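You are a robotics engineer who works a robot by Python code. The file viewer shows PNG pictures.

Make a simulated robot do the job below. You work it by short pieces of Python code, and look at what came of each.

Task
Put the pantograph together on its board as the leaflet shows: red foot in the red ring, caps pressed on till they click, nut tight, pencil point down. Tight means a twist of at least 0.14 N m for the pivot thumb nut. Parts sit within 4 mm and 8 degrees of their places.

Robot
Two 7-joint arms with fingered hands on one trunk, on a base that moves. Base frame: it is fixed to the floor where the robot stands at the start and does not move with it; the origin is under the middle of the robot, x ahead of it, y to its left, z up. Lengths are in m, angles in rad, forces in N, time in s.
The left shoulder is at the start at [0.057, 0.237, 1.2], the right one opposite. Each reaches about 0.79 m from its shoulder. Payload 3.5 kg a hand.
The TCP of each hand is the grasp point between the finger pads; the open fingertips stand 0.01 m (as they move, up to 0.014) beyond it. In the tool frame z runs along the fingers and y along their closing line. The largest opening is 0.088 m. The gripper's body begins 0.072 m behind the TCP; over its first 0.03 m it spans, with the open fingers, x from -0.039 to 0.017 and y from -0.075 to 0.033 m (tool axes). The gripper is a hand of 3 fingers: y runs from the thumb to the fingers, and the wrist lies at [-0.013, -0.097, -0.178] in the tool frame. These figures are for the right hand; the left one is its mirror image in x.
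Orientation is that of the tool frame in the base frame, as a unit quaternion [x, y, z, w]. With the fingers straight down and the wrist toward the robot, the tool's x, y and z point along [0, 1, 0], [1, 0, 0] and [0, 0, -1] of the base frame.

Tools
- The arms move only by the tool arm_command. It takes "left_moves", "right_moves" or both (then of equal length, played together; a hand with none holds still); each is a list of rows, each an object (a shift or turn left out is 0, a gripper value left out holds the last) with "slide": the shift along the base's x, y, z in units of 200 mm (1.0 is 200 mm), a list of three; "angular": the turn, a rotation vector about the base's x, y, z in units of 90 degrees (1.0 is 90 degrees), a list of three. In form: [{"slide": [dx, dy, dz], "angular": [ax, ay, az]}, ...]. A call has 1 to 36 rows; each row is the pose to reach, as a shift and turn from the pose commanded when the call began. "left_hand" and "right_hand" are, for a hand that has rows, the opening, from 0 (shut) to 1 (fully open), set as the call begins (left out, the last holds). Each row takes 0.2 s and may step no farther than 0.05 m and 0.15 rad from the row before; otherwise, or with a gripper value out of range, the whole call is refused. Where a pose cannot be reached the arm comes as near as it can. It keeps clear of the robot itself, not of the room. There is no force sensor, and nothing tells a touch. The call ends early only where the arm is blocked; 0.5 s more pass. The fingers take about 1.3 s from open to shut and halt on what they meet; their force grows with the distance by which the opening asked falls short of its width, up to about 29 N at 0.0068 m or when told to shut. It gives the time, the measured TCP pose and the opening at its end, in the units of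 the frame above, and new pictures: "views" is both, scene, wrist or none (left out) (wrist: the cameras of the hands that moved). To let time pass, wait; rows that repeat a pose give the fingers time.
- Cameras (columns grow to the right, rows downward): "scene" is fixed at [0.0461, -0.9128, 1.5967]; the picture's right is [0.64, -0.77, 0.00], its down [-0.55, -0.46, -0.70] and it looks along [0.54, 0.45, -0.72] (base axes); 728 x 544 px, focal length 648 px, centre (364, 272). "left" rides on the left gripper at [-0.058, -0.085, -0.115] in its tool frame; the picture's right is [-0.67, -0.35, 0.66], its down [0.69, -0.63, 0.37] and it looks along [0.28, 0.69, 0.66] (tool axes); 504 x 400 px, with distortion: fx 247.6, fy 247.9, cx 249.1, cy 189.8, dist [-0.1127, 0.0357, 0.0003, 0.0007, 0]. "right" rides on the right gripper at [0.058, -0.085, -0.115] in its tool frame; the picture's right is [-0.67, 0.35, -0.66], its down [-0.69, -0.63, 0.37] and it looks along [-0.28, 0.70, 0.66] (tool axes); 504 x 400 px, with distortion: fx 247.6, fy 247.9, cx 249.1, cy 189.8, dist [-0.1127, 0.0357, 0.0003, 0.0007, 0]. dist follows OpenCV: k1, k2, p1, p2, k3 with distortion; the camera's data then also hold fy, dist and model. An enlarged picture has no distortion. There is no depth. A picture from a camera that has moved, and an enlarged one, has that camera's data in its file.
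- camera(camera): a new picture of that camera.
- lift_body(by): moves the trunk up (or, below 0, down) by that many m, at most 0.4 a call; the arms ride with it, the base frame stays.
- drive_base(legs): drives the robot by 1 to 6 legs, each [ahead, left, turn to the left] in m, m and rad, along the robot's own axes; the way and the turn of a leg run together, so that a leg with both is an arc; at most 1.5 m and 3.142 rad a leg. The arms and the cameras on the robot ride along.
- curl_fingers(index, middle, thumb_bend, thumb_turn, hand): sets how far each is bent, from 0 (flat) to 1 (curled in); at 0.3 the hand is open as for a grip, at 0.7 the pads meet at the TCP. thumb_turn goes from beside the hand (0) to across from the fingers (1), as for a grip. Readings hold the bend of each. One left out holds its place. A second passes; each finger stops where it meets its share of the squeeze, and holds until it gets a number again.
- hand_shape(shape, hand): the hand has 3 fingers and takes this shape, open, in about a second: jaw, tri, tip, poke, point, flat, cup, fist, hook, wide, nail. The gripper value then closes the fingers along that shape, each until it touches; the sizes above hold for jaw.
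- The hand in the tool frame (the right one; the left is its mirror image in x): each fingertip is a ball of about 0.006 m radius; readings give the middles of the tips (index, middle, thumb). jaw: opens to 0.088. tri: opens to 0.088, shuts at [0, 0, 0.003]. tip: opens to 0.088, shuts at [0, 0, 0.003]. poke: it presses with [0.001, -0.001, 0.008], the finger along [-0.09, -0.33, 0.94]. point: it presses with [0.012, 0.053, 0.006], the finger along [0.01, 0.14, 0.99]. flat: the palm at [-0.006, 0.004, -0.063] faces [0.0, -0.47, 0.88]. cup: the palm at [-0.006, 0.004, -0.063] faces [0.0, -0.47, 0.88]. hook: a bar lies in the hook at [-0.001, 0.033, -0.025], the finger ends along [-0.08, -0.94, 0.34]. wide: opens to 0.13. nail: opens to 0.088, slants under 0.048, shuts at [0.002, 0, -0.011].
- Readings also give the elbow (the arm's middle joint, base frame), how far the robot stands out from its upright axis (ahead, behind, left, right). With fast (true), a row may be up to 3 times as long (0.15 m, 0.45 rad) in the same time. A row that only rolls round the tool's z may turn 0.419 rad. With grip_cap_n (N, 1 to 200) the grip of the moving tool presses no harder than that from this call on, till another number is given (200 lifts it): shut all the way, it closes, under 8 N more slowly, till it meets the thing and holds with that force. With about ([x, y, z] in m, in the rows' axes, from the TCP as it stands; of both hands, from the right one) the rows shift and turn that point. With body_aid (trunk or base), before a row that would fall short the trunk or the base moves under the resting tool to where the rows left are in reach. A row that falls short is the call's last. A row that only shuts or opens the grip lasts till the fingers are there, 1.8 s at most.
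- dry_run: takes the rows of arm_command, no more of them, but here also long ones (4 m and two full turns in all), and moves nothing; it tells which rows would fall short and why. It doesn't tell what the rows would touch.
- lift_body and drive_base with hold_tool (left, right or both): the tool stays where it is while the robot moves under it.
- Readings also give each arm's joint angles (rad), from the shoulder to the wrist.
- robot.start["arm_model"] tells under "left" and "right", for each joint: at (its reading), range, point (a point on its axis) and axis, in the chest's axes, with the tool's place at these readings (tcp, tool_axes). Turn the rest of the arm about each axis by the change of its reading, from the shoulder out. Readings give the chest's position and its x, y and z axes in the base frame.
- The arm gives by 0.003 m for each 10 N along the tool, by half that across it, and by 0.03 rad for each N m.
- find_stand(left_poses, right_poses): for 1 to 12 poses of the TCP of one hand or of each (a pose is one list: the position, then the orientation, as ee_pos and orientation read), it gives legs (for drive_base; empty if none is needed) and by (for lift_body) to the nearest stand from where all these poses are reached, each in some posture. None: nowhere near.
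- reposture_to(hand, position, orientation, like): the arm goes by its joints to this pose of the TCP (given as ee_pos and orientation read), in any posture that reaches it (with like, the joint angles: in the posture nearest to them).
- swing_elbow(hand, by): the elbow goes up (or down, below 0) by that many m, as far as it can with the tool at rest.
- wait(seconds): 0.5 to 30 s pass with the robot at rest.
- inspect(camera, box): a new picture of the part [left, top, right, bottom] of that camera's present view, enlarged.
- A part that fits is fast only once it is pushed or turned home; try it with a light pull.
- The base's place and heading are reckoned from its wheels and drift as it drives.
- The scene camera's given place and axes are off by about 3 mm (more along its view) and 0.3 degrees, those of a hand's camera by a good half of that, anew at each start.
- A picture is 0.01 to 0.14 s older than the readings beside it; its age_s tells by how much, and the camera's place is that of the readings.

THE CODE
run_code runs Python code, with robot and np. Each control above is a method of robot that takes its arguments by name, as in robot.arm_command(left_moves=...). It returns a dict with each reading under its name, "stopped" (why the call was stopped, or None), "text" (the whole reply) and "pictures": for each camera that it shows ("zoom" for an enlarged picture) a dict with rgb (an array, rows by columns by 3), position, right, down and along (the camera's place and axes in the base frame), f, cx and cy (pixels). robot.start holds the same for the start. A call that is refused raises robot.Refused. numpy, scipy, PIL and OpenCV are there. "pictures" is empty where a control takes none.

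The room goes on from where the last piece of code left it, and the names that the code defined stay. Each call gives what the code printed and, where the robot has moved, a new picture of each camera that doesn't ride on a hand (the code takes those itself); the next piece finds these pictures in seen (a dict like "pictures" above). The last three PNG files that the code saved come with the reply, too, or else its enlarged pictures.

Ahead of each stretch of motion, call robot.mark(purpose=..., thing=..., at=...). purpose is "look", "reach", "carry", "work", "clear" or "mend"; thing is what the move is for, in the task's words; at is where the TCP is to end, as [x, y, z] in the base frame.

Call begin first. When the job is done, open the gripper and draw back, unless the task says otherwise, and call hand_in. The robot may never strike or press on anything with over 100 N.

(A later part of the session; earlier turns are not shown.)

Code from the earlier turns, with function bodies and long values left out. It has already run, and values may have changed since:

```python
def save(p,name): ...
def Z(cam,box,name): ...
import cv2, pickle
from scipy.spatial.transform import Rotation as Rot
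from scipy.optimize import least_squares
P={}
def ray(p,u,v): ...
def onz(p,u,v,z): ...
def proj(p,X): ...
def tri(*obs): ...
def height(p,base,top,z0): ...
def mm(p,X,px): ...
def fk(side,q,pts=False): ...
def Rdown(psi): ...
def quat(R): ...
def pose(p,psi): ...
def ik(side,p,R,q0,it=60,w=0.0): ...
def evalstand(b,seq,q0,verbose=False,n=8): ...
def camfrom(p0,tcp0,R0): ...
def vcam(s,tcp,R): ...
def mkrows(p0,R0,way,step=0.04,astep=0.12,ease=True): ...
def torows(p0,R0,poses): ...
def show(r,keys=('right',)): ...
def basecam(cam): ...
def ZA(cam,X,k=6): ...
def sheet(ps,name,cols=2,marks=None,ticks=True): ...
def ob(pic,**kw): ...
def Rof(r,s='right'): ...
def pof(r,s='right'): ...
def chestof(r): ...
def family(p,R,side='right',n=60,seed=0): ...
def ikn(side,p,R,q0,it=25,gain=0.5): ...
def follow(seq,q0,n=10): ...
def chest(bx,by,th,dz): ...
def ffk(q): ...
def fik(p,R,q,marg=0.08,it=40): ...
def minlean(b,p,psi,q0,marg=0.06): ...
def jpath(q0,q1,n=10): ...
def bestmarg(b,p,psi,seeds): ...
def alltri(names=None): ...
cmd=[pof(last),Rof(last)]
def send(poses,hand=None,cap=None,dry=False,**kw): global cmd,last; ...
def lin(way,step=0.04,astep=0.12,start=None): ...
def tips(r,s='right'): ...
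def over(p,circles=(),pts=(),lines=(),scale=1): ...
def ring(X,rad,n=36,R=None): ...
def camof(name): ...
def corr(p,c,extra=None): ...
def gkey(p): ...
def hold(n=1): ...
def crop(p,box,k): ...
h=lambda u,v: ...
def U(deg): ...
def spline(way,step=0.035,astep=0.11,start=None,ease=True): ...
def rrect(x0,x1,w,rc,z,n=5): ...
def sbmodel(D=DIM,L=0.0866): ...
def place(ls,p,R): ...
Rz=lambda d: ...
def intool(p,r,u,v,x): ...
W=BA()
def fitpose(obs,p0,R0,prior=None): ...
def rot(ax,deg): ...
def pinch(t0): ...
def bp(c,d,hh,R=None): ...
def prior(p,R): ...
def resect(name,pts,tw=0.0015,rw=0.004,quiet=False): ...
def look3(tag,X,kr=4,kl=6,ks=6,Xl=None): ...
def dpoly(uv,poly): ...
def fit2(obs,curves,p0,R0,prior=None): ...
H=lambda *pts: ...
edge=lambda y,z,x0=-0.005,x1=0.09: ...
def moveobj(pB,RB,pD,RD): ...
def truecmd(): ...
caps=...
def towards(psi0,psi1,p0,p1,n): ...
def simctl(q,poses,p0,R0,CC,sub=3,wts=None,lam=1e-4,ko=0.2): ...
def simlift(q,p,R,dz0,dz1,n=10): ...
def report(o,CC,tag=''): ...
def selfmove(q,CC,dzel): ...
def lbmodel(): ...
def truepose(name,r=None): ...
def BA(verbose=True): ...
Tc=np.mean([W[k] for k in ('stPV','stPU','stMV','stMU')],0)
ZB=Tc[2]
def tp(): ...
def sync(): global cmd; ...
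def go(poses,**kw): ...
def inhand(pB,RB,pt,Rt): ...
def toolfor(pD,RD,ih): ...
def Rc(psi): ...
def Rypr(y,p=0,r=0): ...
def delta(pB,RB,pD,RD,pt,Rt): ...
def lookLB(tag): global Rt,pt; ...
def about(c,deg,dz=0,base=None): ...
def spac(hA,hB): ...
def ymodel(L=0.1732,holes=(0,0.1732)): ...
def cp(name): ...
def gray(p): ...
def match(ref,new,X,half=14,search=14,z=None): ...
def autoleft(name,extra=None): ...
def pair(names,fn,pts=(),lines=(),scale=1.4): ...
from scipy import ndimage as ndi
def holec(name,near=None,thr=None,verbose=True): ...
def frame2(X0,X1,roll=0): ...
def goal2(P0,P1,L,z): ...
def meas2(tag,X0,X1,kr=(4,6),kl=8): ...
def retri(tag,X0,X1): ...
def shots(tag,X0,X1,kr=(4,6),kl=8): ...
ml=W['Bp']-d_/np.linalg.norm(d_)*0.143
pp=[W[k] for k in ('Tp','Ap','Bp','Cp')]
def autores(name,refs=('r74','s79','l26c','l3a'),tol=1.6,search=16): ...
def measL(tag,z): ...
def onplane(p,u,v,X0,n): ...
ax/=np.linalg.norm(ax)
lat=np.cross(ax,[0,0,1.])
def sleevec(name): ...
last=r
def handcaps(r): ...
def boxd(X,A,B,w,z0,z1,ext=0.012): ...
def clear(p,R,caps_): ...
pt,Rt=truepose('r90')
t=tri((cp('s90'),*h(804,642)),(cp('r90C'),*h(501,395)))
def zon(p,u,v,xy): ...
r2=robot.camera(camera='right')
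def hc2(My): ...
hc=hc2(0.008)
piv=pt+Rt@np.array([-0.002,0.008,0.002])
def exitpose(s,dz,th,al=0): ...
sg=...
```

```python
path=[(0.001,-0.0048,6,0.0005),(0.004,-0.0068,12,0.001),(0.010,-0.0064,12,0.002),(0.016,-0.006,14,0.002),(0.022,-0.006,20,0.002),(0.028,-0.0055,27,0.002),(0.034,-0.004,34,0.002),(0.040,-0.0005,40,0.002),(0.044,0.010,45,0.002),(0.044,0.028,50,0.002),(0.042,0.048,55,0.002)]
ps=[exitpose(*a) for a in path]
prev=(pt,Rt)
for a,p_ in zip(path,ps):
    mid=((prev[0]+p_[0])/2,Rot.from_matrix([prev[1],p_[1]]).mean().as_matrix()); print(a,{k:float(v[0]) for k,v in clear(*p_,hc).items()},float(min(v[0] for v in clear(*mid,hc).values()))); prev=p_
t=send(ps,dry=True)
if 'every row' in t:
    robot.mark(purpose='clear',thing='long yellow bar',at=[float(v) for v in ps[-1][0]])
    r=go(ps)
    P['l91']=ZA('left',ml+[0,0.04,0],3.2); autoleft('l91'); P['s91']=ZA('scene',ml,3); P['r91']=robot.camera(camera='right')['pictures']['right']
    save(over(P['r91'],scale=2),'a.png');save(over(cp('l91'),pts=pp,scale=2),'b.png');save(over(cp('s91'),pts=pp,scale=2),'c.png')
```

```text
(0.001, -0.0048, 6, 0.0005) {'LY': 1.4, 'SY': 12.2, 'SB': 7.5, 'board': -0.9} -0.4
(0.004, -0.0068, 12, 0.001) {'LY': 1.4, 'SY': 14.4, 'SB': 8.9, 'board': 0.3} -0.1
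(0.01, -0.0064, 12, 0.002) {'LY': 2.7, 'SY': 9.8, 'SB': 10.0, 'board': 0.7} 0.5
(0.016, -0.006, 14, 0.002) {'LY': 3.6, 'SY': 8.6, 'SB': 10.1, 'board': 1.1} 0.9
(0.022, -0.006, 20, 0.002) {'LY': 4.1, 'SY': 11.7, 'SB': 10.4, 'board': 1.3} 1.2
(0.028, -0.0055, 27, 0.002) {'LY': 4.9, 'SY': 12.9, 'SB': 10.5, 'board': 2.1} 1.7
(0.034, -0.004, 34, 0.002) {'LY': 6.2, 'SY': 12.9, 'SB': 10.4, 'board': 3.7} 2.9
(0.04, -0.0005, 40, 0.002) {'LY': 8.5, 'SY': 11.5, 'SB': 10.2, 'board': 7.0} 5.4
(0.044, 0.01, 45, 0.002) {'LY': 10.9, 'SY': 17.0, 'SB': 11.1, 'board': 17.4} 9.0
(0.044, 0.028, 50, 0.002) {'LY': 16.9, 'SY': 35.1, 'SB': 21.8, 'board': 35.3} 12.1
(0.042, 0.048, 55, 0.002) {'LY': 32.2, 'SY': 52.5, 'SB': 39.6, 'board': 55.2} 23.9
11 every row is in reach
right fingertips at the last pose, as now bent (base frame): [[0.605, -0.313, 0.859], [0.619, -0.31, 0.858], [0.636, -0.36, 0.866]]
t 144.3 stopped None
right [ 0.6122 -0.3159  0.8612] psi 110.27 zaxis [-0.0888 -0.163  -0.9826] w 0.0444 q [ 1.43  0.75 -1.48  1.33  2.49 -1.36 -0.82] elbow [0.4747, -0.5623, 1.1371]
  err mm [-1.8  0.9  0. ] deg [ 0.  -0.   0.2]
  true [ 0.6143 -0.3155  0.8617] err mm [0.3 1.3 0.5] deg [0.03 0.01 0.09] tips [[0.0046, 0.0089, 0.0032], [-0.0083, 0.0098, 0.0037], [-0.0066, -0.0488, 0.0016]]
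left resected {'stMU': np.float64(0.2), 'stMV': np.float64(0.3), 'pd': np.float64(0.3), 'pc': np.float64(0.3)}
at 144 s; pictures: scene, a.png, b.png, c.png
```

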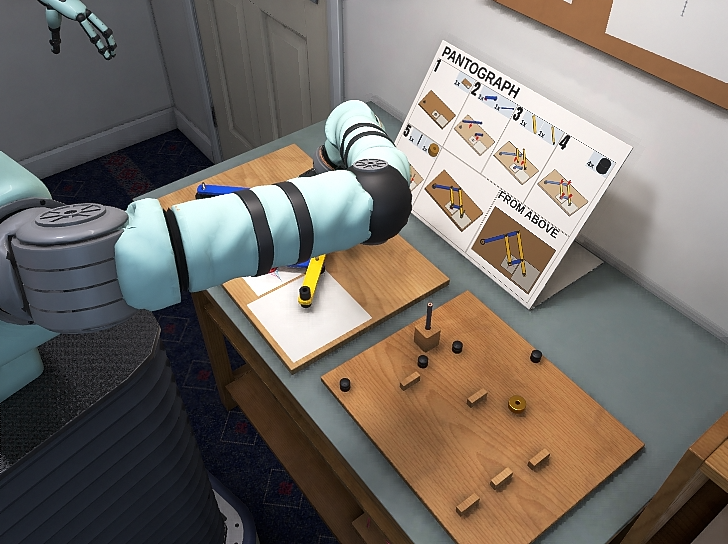

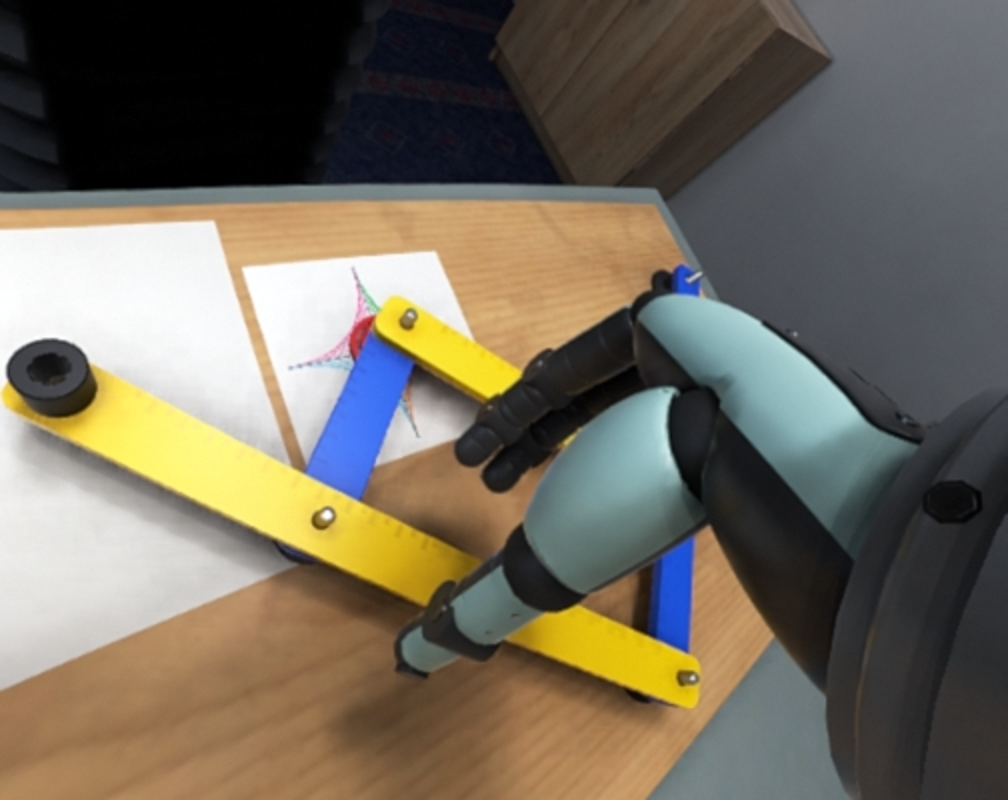

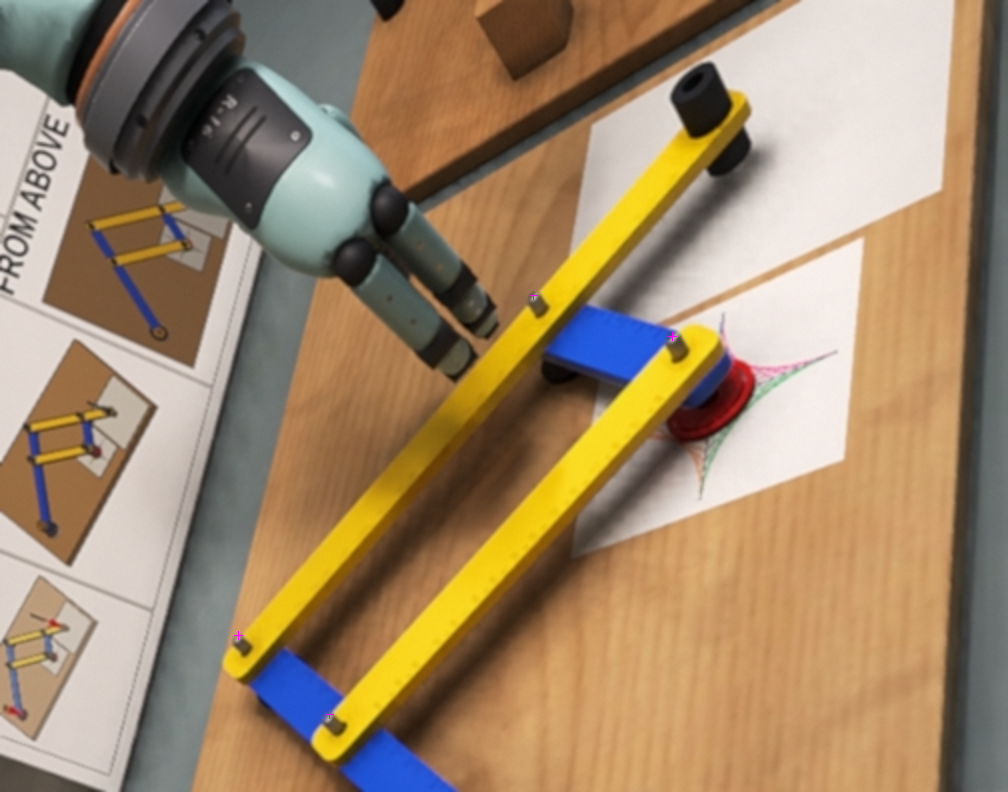

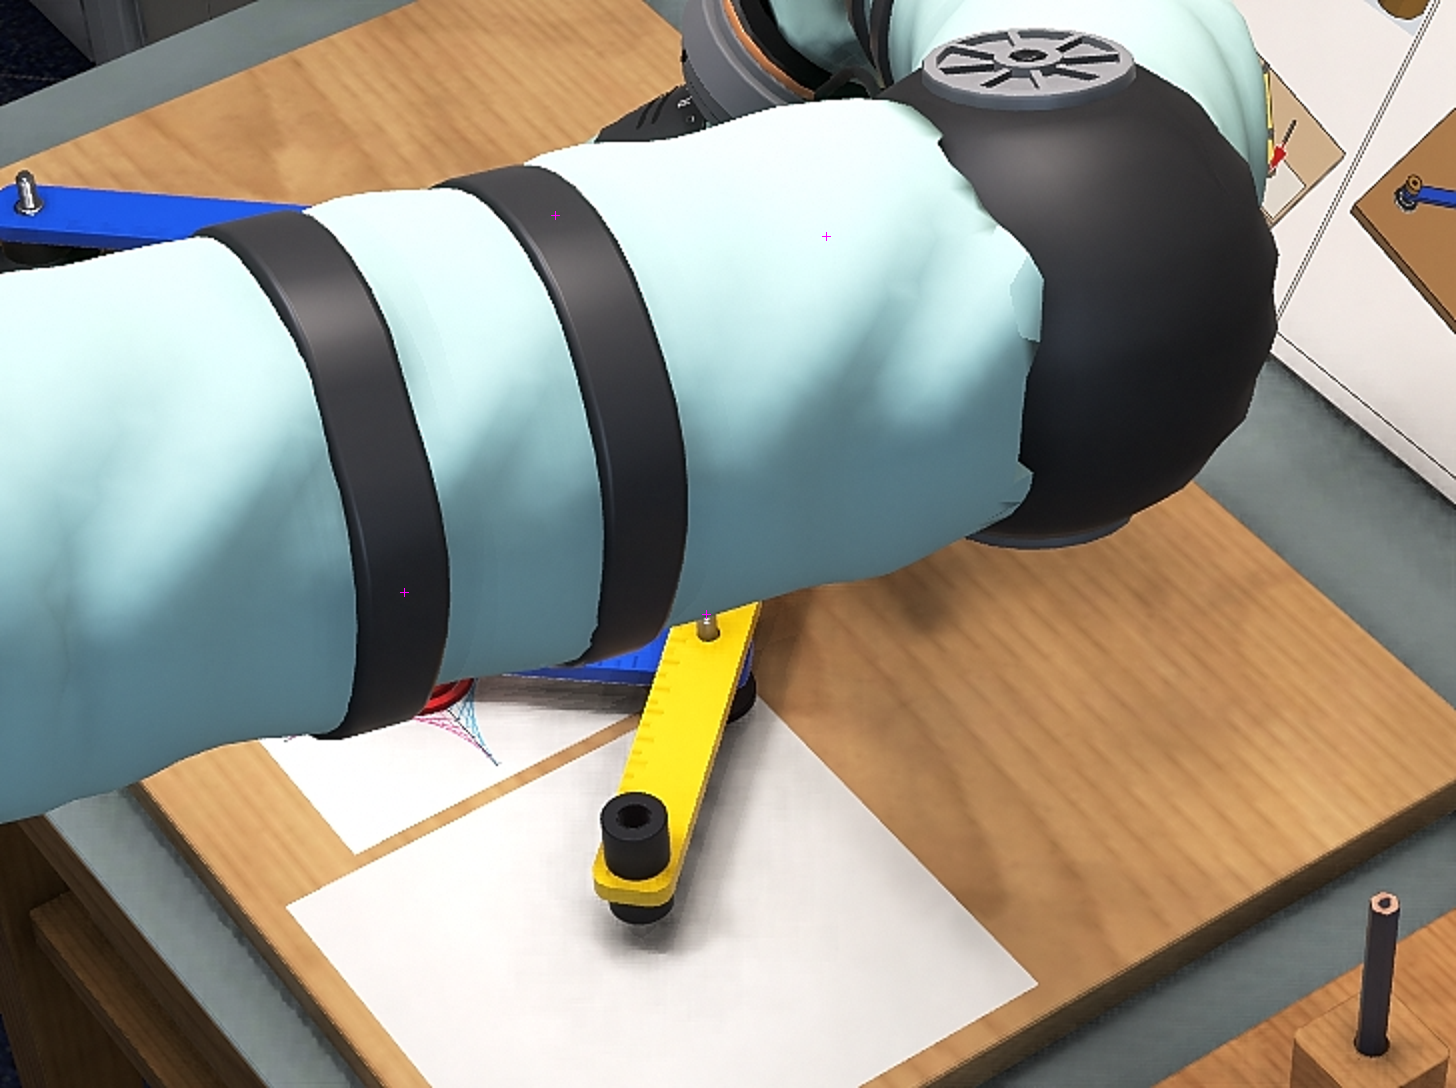

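```python
print(caps)
def capmodel(c,zb=0.7925,H=0.015,r=0.008,R=None):
    R=np.eye(3) if R is None else R; c=np.r_[c[:2],zb] if len(c)==2 or zb is not None else np.array(c)
    return [c+ring((0,0,0),r)@R.T,c+ring((0,0,H),r)@R.T]
ims=[]
for i,c in enumerate(caps):
    P['s92c%d'%i]=ZA('scene',np.r_[c[:2],0.80],16); ims.append(over(cp('s92c%d'%i),lines=capmodel(np.array(c[:2])+[0.001,0])))
sheet(ims,'a.png')
P['r92']=ZA('right',Tc,2.6); autores('r92')
ims=[]
for k in ('Tp','Cp','Bp'):
    P['r92'+k]=ZA('right',W[k],8); ims.append(over(cp('r92'+k),pts=[W[k]]))
P['r92P']=ZA('right',W['Cp']+ax*0.0866,6); ims.append(P['r92P'])
sheet(ims,'b.png')
```

```text
[array([ 0.446 , -0.544 ,  0.8075]), array([ 0.5526, -0.607 ,  0.8075]), array([ 0.6091, -0.6311,  0.8075]), array([ 0.6714, -0.7333,  0.8075])]
a.png tile 728 544
r92 resected {'stPU': 0.2, 'stMU': 0.3, 'stMV': 0.8, 'pd': 0.3, 'pc': 0.6} [ 0.   0.1 -0. ]
b.png tile 504 396
at 144 s; pictures: a.png, b.png
```

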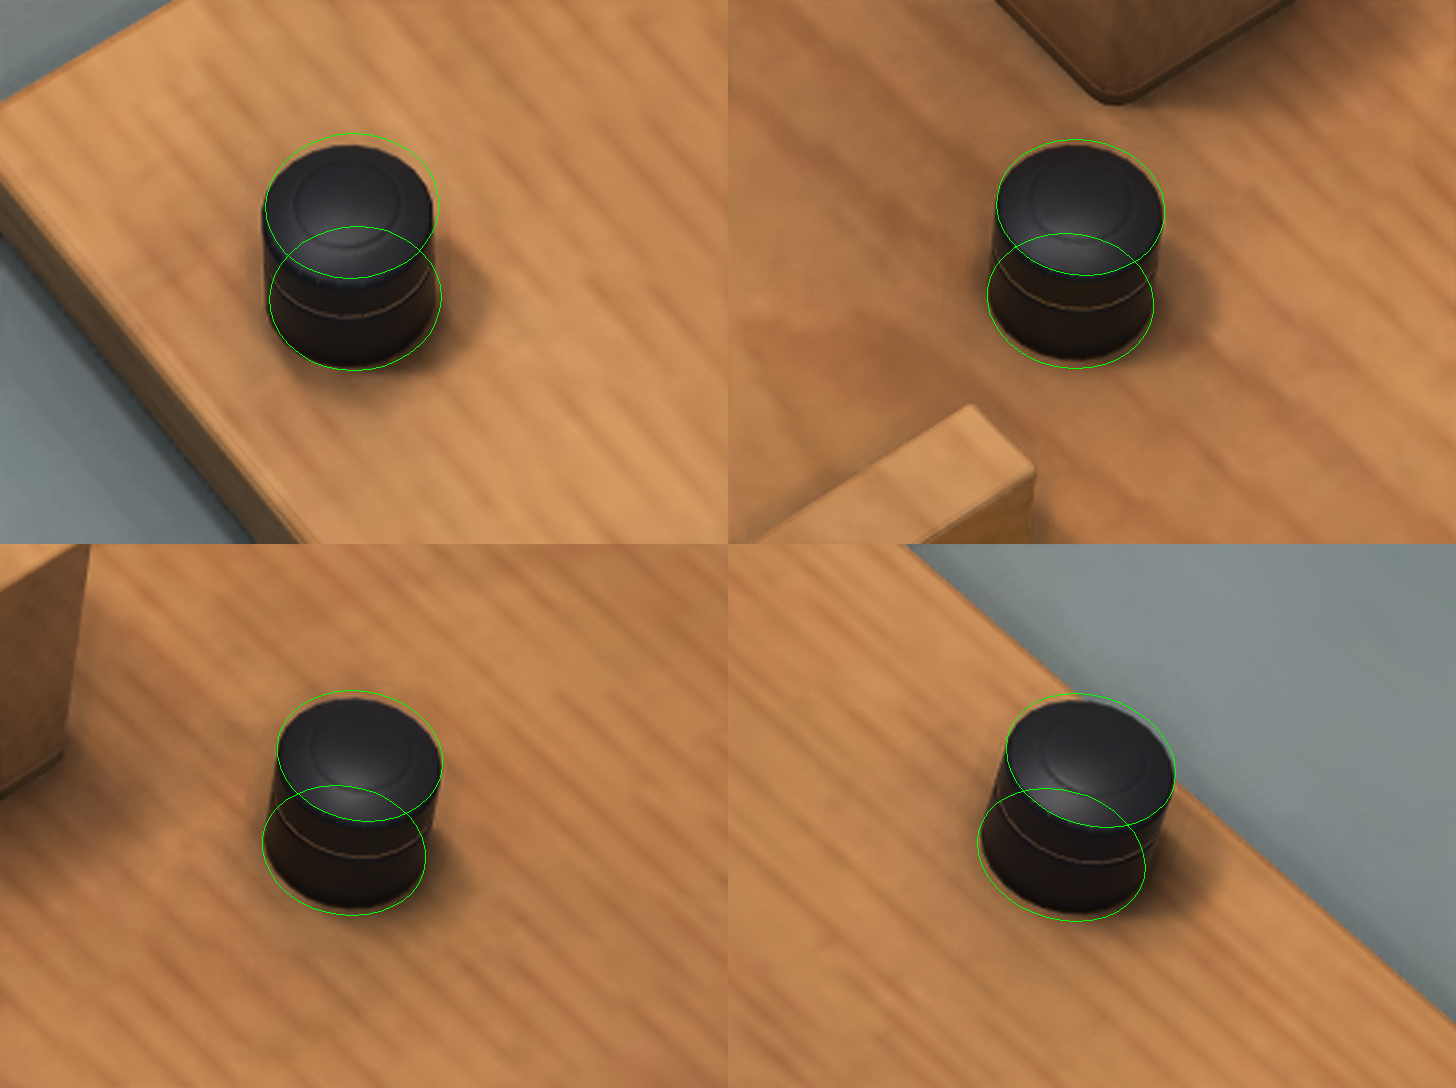

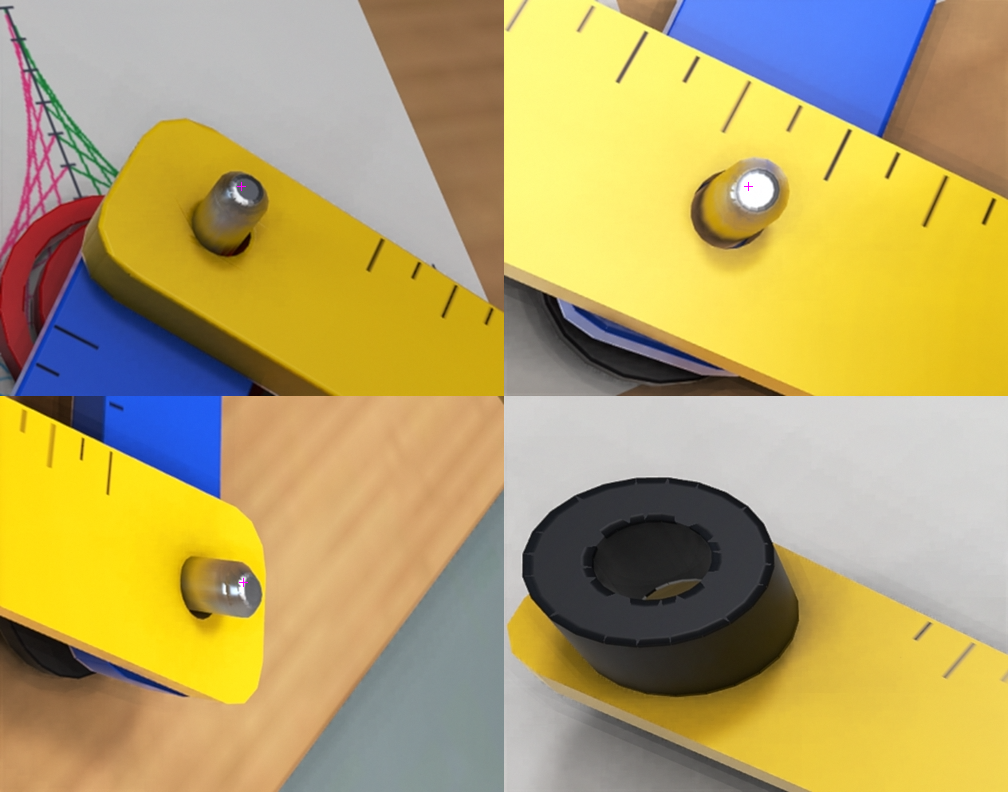

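```python
def darkblob(name,X,thr=55):
    p=cp(name); im=p['rgb'].astype(float); m=(im[...,0]-im[...,2]<thr*0.25)&(im.max(-1)<130)
    m=ndi.binary_fill_holes(ndi.binary_closing(m,iterations=2)); m=ndi.binary_opening(m,iterations=2); lab,n=ndi.label(m); u,v=proj(p,X).round().astype(int)
    a=lab==lab[v,u]; cs,_=cv2.findContours(a.astype(np.uint8),cv2.RETR_EXTERNAL,cv2.CHAIN_APPROX_NONE); return max(cs,key=len)[:,0].astype(float)
DIRS=np.c_[np.cos(np.radians(np.arange(0,360,15))),np.sin(np.radians(np.arange(0,360,15)))]
CAP=[]
for i,c in enumerate(caps):
    n='s92c%d'%i; p=cp(n); ct=darkblob(n,np.r_[c[:2],0.80]); sup=(ct@DIRS.T).max(0)+0.5
    def f(x): 
        pts=np.vstack([ring((x[0],x[1],0.7925),x[3]-0.0003),ring((x[0],x[1],0.7925+x[2]),x[3]-0.0003),ring((x[0],x[1],0.7928),x[3]),ring((x[0],x[1],0.7922+x[2]),x[3])]); return (proj(p,pts)@DIRS.T).max(0)-sup
    s=least_squares(f,[c[0],c[1],0.013,0.008],x_scale=1e-3); print(i,s.x.round(4),np.abs(s.fun).max().round(1)); CAP.append(s.x[:2])
for k,uv in (('Tp',(245,189)),('Cp',(756-504,189)),('Bp',(248,592-396))): print(k,onz(cp('r92'+k),*uv,0.8298),W[k])
print('holder',onz(cp('r92P'),652-504,560-396,0.8372))
```

```text
0 [ 0.4467 -0.5436  0.0139  0.0077] 3.8
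1 [ 0.5616 -0.6021  0.002   0.0079] 5.1
2 [ 0.6168 -0.6279  0.0055  0.0076] 8.1
3 [ 0.6849 -0.7377  0.0006  0.0269] 144.0
Tp [ 0.5497 -0.2778  0.8298] [ 0.5492 -0.2779  0.8296]
Cp [ 0.5979 -0.3496  0.8298] [ 0.5974 -0.3499  0.8296]
Bp [ 0.7471 -0.2641  0.8298] [ 0.7459 -0.2639  0.8299]
holder [ 0.5231 -0.3932  0.8372]
at 144 s; pictures: none, as the robot has not moved
```

```python
CAP=[np.array([0.4467,-0.5436])]+[np.array(c[:2])+[0.001,0] for c in caps[1:]]
W['Tp']=np.array([0.5496,-0.2778,0.8298]);W['Cp']=np.array([0.5979,-0.3495,0.8298]);W['Bp']=np.array([0.7466,-0.2638,0.8298]);W['Ap']=np.array([0.6994,-0.1910,0.8298])
s=cp('s76a'); bc=[onz(s,*h(*uv),0.7925) for uv in [(741,160),(880,297),(1048,195)]]; print(bc,np.linalg.norm(bc[0]-bc[1]),np.linalg.norm(bc[2]-bc[1]))
print('top',zon(s,*h(903,126),bc[1]),(bc[0]+bc[2])/2,W['pen'])
BLK=(bc[0]+bc[2])/2; e1=(bc[2]-bc[1])/np.linalg.norm(bc[2]-bc[1])
def hjaw(wd):
    y=wd/2+0.006
    I=np.array([0.005,y,0.003]); M=np.array([-0.0095,y,0.003]); T=np.array([0,-y,0.003])
    pI=np.array([0.009,0.023+(y-0.007)*0.52,-0.029]); pM=np.array([-0.0105,0.028+(y-0.007)*0.52,-0.029]); mI=np.array([0.012,0.0244,-0.0665]); mM=np.array([-0.012,0.027,-0.0665])
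    tI=np.array([0.0,-0.017-(y-0.005)*0.75,-0.016]); tM=np.array([0,-0.026-(y-0.005)*0.45,-0.041]); tB=np.array([0,-0.025,-0.08])
    return {'Id':(I,pI,0.007),'Md':(M,pM,0.007),'Ip':(pI,mI,0.009),'Mp':(pM,mM,0.0105),'th1':(T,tI,0.008),'th2':(tI,tM,0.009),'th3':(tM,tB,0.016),
            'palm1':(np.array([0.005,0.02,-0.075]),np.array([0.005,-0.06,-0.12]),0.015),'palm2':(np.array([-0.025,0.02,-0.08]),np.array([-0.025,-0.06,-0.12]),0.015),'cam':(np.array([0.058,-0.085,-0.115]),np.array([0.02,-0.09,-0.14]),0.02)}
def clear2(p,R,hc_,obst):
    out={}
    for k,(a,b,rr) in hc_.items():
        Xs=p+np.linspace(a,b,15)@R.T
        for o,bb in obst.items(): out.setdefault(o,[]).append((boxd(Xs,*bb).min()-rr,k))
    return {o:(round(float(min(v)[0])*1000,1),min(v)[1]) for o,v in out.items()}
hw=np.linalg.norm(bc[0]-bc[1])/2
ob={'blk':(BLK-e1*1e-4,BLK+e1*1e-4,hw,0.79,0.830,hw),'pen':(W['pen']-e1*1e-4,W['pen']+e1*1e-4,0.004,0.79,0.885,0.004)}
for i in (1,2):
    for psi in (-60,-45,-30,-15,0,15,30,45,90,105,120):
        print(i,psi,clear2(np.r_[CAP[i],0.803],Rdown(psi),hjaw(0.028),ob))
```

```text
[array([ 0.581 , -0.5693,  0.7925]), array([ 0.5745, -0.5965,  0.7925]), array([ 0.6021, -0.6036,  0.7925])] 0.02800085645997413 0.028462533413454057
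top [ 0.5748 -0.5969  0.828 ] [ 0.5916 -0.5864  0.7925] [ 0.593  -0.5858  0.8839]
1 -60 {'blk': (19.1, 'Id'), 'pen': (19.1, 'palm1')}
1 -45 {'blk': (13.9, 'Ip'), 'pen': (17.4, 'palm1')}
1 -30 {'blk': (5.8, 'Ip'), 'pen': (12.5, 'Ip')}
1 -15 {'blk': (-2.0, 'Ip'), 'pen': (6.2, 'Ip')}
1 0 {'blk': (-7.3, 'Id'), 'pen': (1.5, 'Ip')}
1 15 {'blk': (-9.6, 'Id'), 'pen': (-0.8, 'Ip')}
1 30 {'blk': (-8.5, 'Mp'), 'pen': (-0.9, 'Mp')}
1 45 {'blk': (-12.7, 'Md'), 'pen': (-7.8, 'Mp')}
1 90 {'blk': (5.6, 'Mp'), 'pen': (-5.5, 'palm2')}
1 105 {'blk': (12.0, 'Md'), 'pen': (-1.5, 'palm2')}
1 120 {'blk': (17.7, 'Md'), 'pen': (1.0, 'palm2')}
2 -60 {'blk': (-5.9, 'th2'), 'pen': (-3.7, 'th3')}
2 -45 {'blk': (0.1, 'th3'), 'pen': (3.0, 'th3')}
2 -30 {'blk': (5.2, 'th3'), 'pen': (10.9, 'th3')}
2 -15 {'blk': (12.1, 'th3'), 'pen': (19.3, 'palm1')}
2 0 {'blk': (19.7, 'th3'), 'pen': (22.0, 'palm1')}
2 15 {'blk': (24.8, 'Id'), 'pen': (23.2, 'palm1')}
2 30 {'blk': (19.8, 'Id'), 'pen': (22.1, 'palm1')}
2 45 {'blk': (13.5, 'Ip'), 'pen': (18.3, 'Ip')}
2 90 {'blk': (-7.3, 'Id'), 'pen': (2.9, 'Ip')}
2 105 {'blk': (-5.3, 'Ip'), 'pen': (5.2, 'Ip')}
2 120 {'blk': (-8.5, 'Mp'), 'pen': (-2.7, 'Mp')}
at 144 s; pictures: none, as the robot has not moved
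```

```python
ZG=0.8036; psi0=20
g=np.r_[CAP[0],ZG]+Rdown(psi0)@[0.001,0,0]
way=[((0.585,-0.36,0.895),Rdown(95)),((0.48,-0.50,0.875),Rdown(35)),(g+[0,0,0.022],Rdown(psi0),0.025)]
ps=spline(way); q0=np.array(last['right_joint angles']); CC=chestof(last); o=simctl(q0,ps,cmd[0],cmd[1],CC); report(o,CC,'reach')
st=(g,Rdown(psi0)); ps2=spline([(g+[0,0,0.05],st[1]),((0.49,-0.42,0.885),st[1]),(W['Tp']+[-0.005,-0.015,0.04],st[1]),(W['Tp']+[0,0,0.017],st[1])],start=st)
o2=simctl(o[-1][0],[st]+ps2,ps[-1][0],ps[-1][1],CC); report(o2,CC,'carry')
t=send(ps,dry=True)
if 'every row' in t:
    robot.mark(purpose='reach',thing='first cap',at=[float(v) for v in g])
    r=go(ps,hand=0.35)
    P['r93']=ZA('right',np.r_[CAP[0],0.81],3)
    save(over(cp('r93'),lines=capmodel(CAP[0],H=0.0135),scale=2),'a.png')
```

```text
reach end [ 0.67  1.77 -1.4   2.4   0.22 -0.58  1.59] maxerr 0.000 minmarg [1.56 0.78 0.99 0.09 0.43 1.63 1.41] maxstep 0.23 elbow z min 1.15
carry end [ 0.61  0.53 -0.79  2.14  0.89 -1.84  1.37] maxerr 0.001 minmarg [1.26 0.7  1.16 0.   1.76 0.94 1.37] maxstep 0.91 elbow z min 0.94
16 every row is in reach
right fingertips at the last pose, as now bent (base frame): [[0.452, -0.536, 0.823], [0.458, -0.549, 0.822], [0.402, -0.567, 0.825]]
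t 148.9 stopped None
right [ 0.445  -0.5424  0.8258] psi 20.11 zaxis [-0.0007 -0.0044 -1.    ] w 0.0309 q [ 0.65  1.76 -1.38  2.39  0.23 -0.59  1.58] elbow [0.2331, -0.7536, 1.2067]
  err mm [-1.4  0.3  0.2] deg [-0.25  0.04  0.11]
  true [ 0.4469 -0.5419  0.8251] err mm [ 0.5  0.8 -0.5] deg [-0.31  0.07  0.05] tips [[0.0053, 0.0219, 0.0037], [-0.0088, 0.0222, 0.0032], [-0.0003, -0.0231, 0.0027]]
at 149 s; pictures: scene, a.png
```

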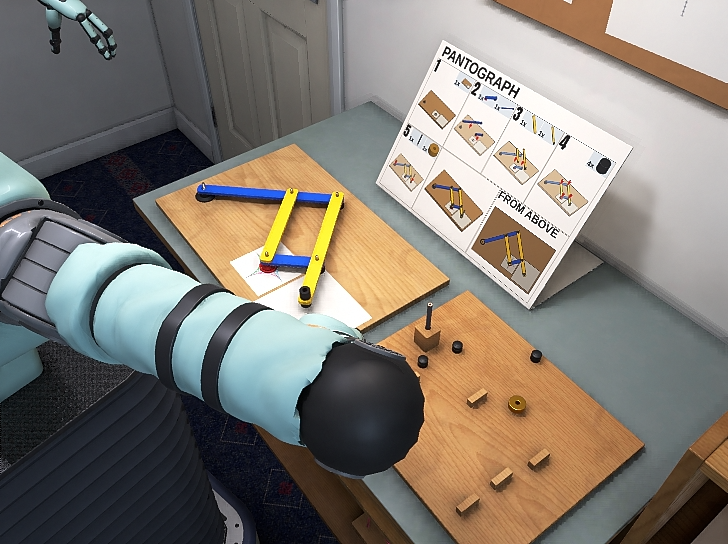

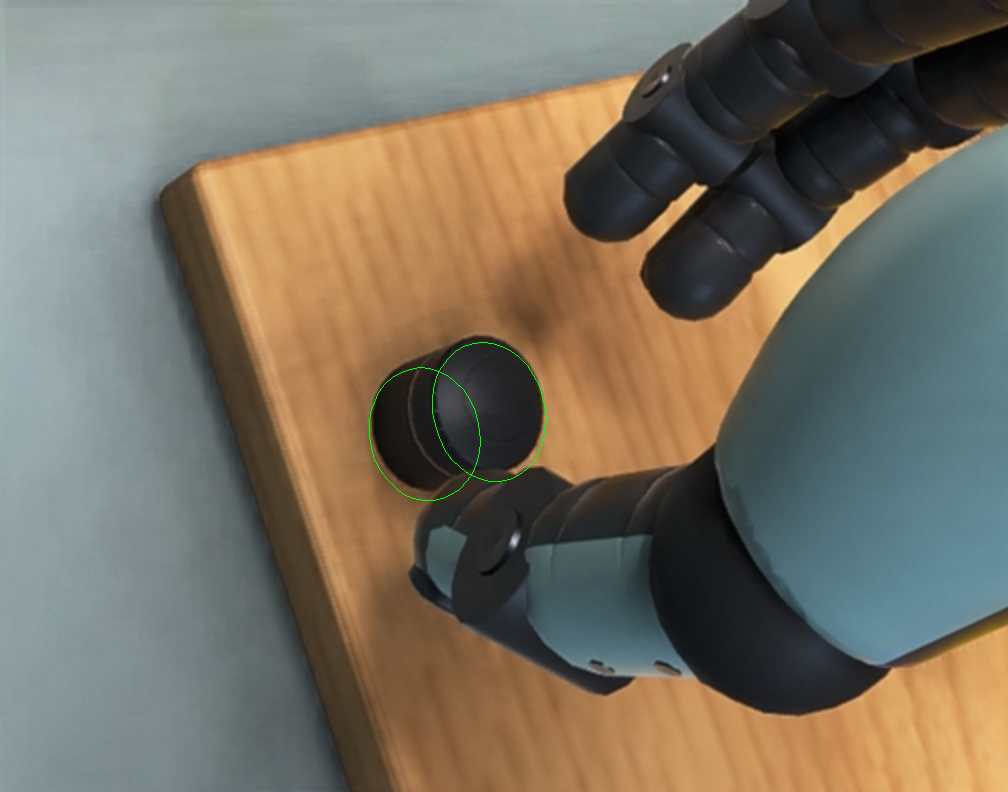

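```python
R0_=Rdown(psi0)
r=go([(g+[0,0,0.011],R0_),(g+[0,0,0.004],R0_),(g,R0_)])
P['r94']=ZA('right',np.r_[CAP[0],0.802],4)
save(over(cp('r94'),lines=capmodel(CAP[0],H=0.0135),scale=2),'a.png')
q0=np.array(last['right_joint angles']); CC=chestof(last)
def carryway(g,psa,X,psb,zc=0.885,hov=0.017):
    m=(g+X)/2
    return [(g+[0,0,0.035],Rdown(psa+0.05*(psb-psa)),0.018),((m[0],m[1]-0.03,zc),Rdown(psa+0.55*(psb-psa))),(X+[-0.003,-0.015,0.04],Rdown(psb-2)),(X+[0,0,hov],Rdown(psb),0.02)]
for k in ('Tp','Cp'):
  for psb in (35,50,60,70,80):
    ps2=spline(carryway(g,psi0,W[k],psb)); o2=simctl(q0,ps2,cmd[0],cmd[1],CC); report(o2,CC,k+' %d'%psb)
```

```text
t 149.9 stopped None
right [ 0.4445 -0.5426  0.8045] psi 20.20 zaxis [ 0.0005 -0.0028 -1.    ] w 0.0309 q [ 0.66  1.69 -1.45  2.34  0.13 -0.6   1.65] elbow [0.2435, -0.752, 1.1853]
  err mm [-1.9  0.1  0.9] deg [-0.16 -0.03  0.2 ]
  true [ 0.4465 -0.543   0.8037] err mm [ 0.2 -0.3  0.1] deg [-0.16 -0.16  0.17] tips [[0.0053, 0.0219, 0.0037], [-0.0088, 0.0222, 0.0032], [-0.0003, -0.0231, 0.0027]]
Tp 35 end [ 1.19  0.89 -1.44  2.13  0.89 -1.19  1.47] maxerr 0.000 minmarg [1.75 0.76 1.11 0.04 1.91 1.64 1.4 ] maxstep 0.20 elbow z min 1.10
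Tp 50 end [ 1.25  0.94 -1.49  2.08  0.97 -0.91  1.08] maxerr 0.000 minmarg [1.69 0.75 1.08 0.07 1.85 1.91 1.41] maxstep 0.22 elbow z min 1.12
Tp 60 end [ 1.3   0.95 -1.54  2.03  1.1  -0.75  0.77] maxerr 0.000 minmarg [1.64 0.75 1.02 0.08 1.74 2.07 1.41] maxstep 0.25 elbow z min 1.13
Tp 70 end [ 1.37  0.96 -1.61  1.97  1.31 -0.61  0.4 ] maxerr 0.000 minmarg [1.57 0.75 0.96 0.1  1.53 2.19 1.42] maxstep 0.26 elbow z min 1.15
Tp 80 end [ 1.4   0.94 -1.64  1.91  1.62 -0.57 -0.03] maxerr 0.000 minmarg [1.54 0.74 0.93 0.11 1.23 2.27 1.43] maxstep 0.28 elbow z min 1.15
Cp 35 end [ 1.21  1.08 -1.45  2.01  0.97 -0.89  1.17] maxerr 0.000 minmarg [1.73 0.76 1.11 0.09 1.84 1.95 1.4 ] maxstep 0.25 elbow z min 1.13
Cp 50 end [ 1.29  1.1  -1.54  1.94  1.17 -0.65  0.68] maxerr 0.000 minmarg [1.65 0.75 1.03 0.1  1.66 2.18 1.41] maxstep 0.30 elbow z min 1.15
Cp 60 end [ 1.35  1.09 -1.61  1.88  1.45 -0.54  0.26] maxerr 0.000 minmarg [1.59 0.75 0.96 0.11 1.39 2.29 1.41] maxstep 0.34 elbow z min 1.16
Cp 70 end [ 1.34  1.08 -1.59  1.81  1.8  -0.56 -0.2 ] maxerr 0.000 minmarg [1.58 0.74 0.94 0.11 1.06 2.28 1.42] maxstep 0.33 elbow z min 1.16
Cp 80 end [ 1.32  1.05 -1.54  1.73  2.06 -0.68 -0.54] maxerr 0.000 minmarg [1.61 0.74 0.91 0.11 0.79 2.17 1.42] maxstep 0.34 elbow z min 1.15
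at 150 s; pictures: scene, a.png
```

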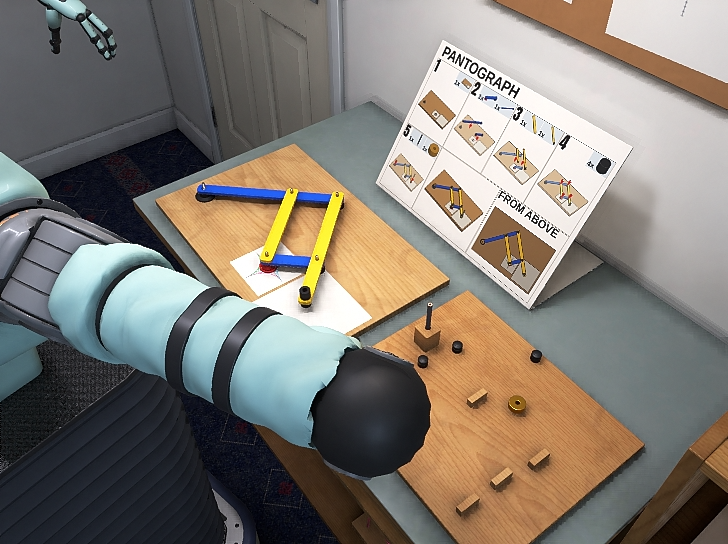

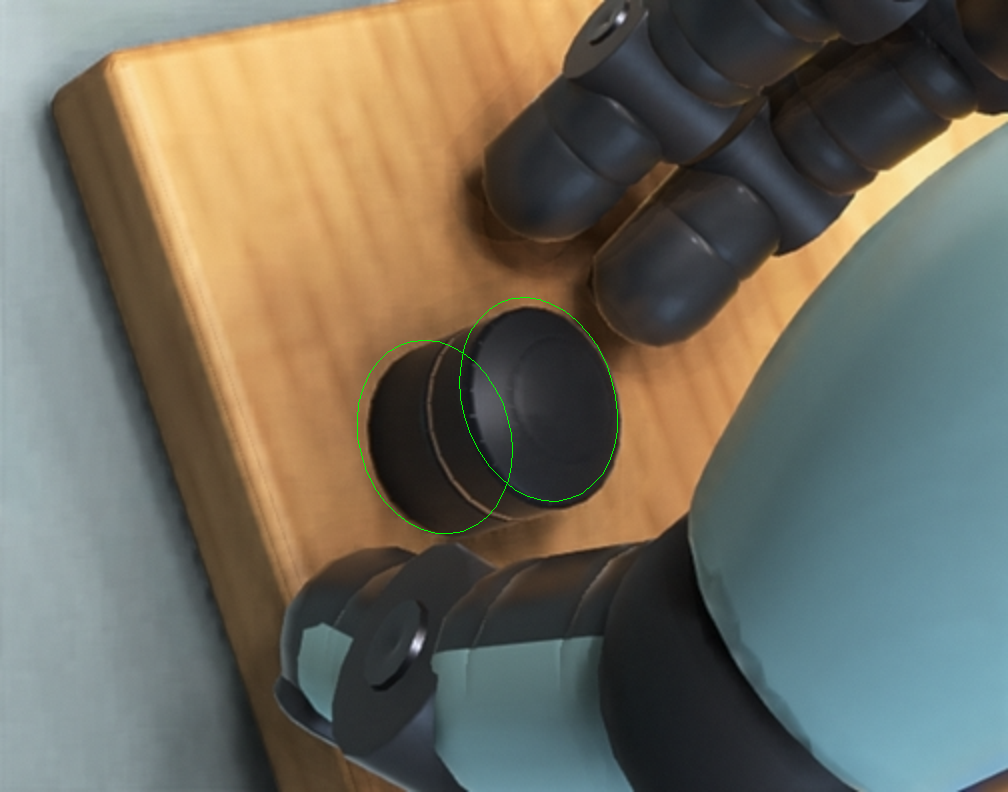

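```python
r=go(hold(1),hand=0.0,cap=7)
P['r95']=ZA('right',np.r_[CAP[0],0.802],4)
save(over(cp('r95'),lines=capmodel(CAP[0],H=0.0135),scale=2),'a.png')
```

```text
t 151.6 stopped None
right [ 0.4443 -0.5425  0.8046] psi 20.20 zaxis [-0.0006 -0.0044 -1.    ] w 0.0102 q [ 0.66  1.69 -1.45  2.34  0.13 -0.6   1.65] elbow [0.2435, -0.752, 1.1853]
  err mm [-2.1  0.2  1. ] deg [-0.25  0.04  0.2 ]
  true [ 0.4462 -0.5428  0.8037] err mm [-0.1 -0.1  0.1] deg [-0.16 -0.12  0.16] tips [[0.0051, 0.0101, 0.0029], [-0.0091, 0.0114, 0.0027], [0.0002, -0.012, 0.0016]]
at 152 s; pictures: scene, a.png
```

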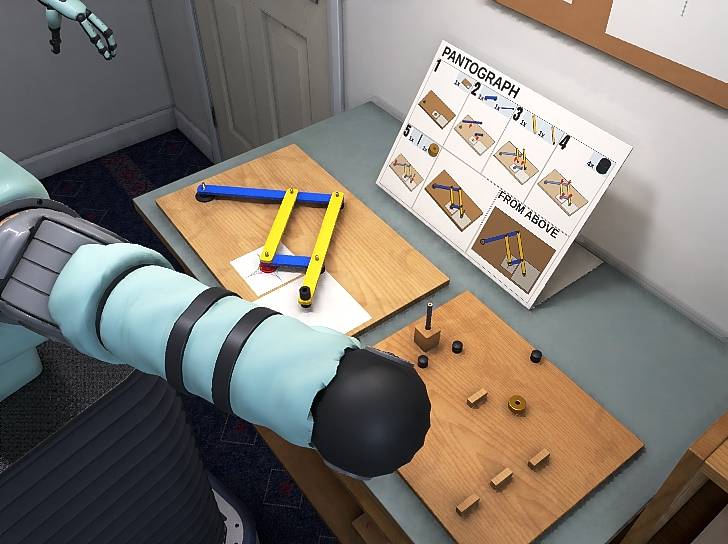

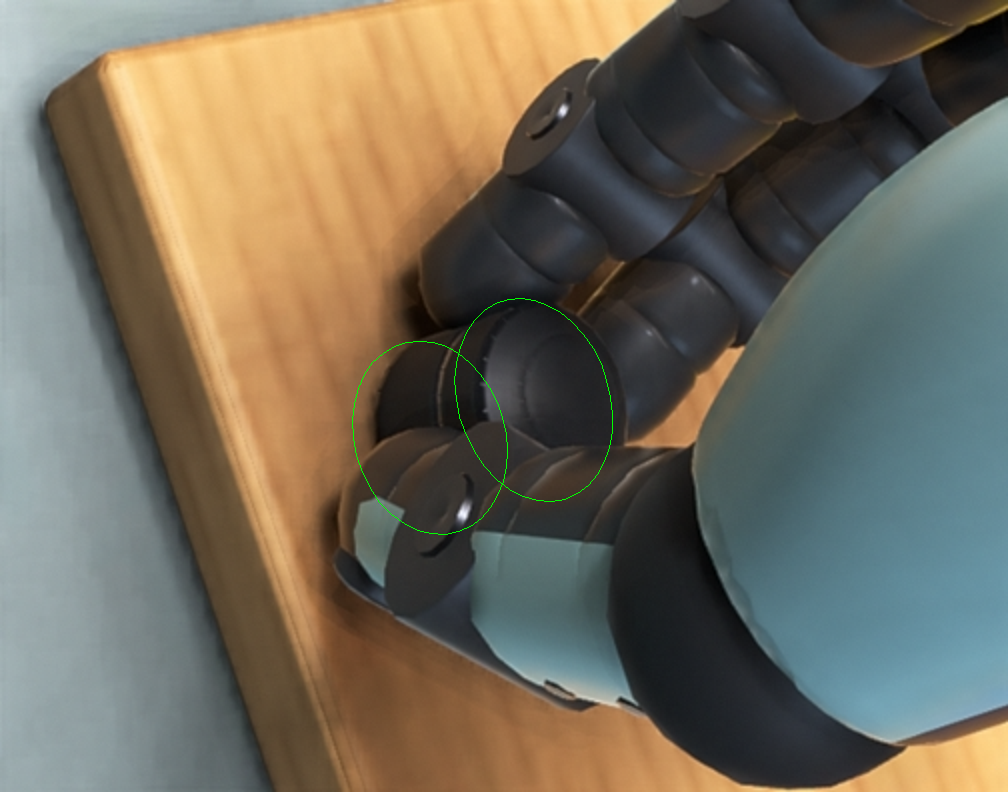

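```python
psb=50; XT=W['Tp']+Rdown(psb)@[0.002,0,0]
ps=spline(carryway(g,psi0,XT,psb)); t=send(ps,dry=True)
if 'every row' in t:
    robot.mark(purpose='carry',thing='first cap',at=[float(XT[0]),float(XT[1]),0.833])
    r=go(ps)
    P['l96']=ZA('left',Tc,6); autoleft('l96'); P['r96']=ZA('right',Tc,2.0); autores('r96')
    P['r96c']=ZA('right',W['Tp']+[0,0,0.008],5); P['l96c']=ZA('left',W['Tp']+[0,0,0.008],14); P['s96c']=ZA('scene',W['Tp']+[0,0,0.008],10)
    save(over(cp('r96c'),pts=pp,scale=2),'a.png');save(over(cp('l96c'),pts=pp,scale=2),'b.png');save(over(cp('s96c'),pts=pp,scale=1),'c.png')
```

```text
12 every row is in reach
right fingertips at the last pose, as now bent (base frame): [[0.55, -0.267, 0.844], [0.561, -0.275, 0.844], [0.539, -0.287, 0.845]]
t 155.2 stopped None
right [ 0.5483 -0.2763  0.848 ] psi 50.01 zaxis [-0.0044 -0.0005 -1.    ] w 0.0086 q [ 1.24  0.94 -1.46  2.09  0.99 -0.94  1.07] elbow [0.4354, -0.6296, 1.1132]
  err mm [0.2 0.2 1.2] deg [-0.03  0.25  0.01]
  true [ 0.5491 -0.276   0.8478] err mm [1.  0.5 1. ] deg [-0.04  0.2   0.04] tips [[0.0052, 0.009, 0.0031], [-0.0085, 0.0105, 0.0036], [-0.0002, -0.0101, 0.0024]]
left resected {'stPV': np.float64(0.2), 'stMU': np.float64(0.3), 'stMV': np.float64(0.3), 'pd': np.float64(0.2), 'pc': np.float64(0.5)}
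r96 resected {'stPV': 1.1, 'stMU': 0.7, 'stMV': 0.1, 'pd': 0.5, 'pc': 0.5} [ 0.6  0.3 -0. ]
at 155 s; pictures: scene, a.png, b.png, c.png
```

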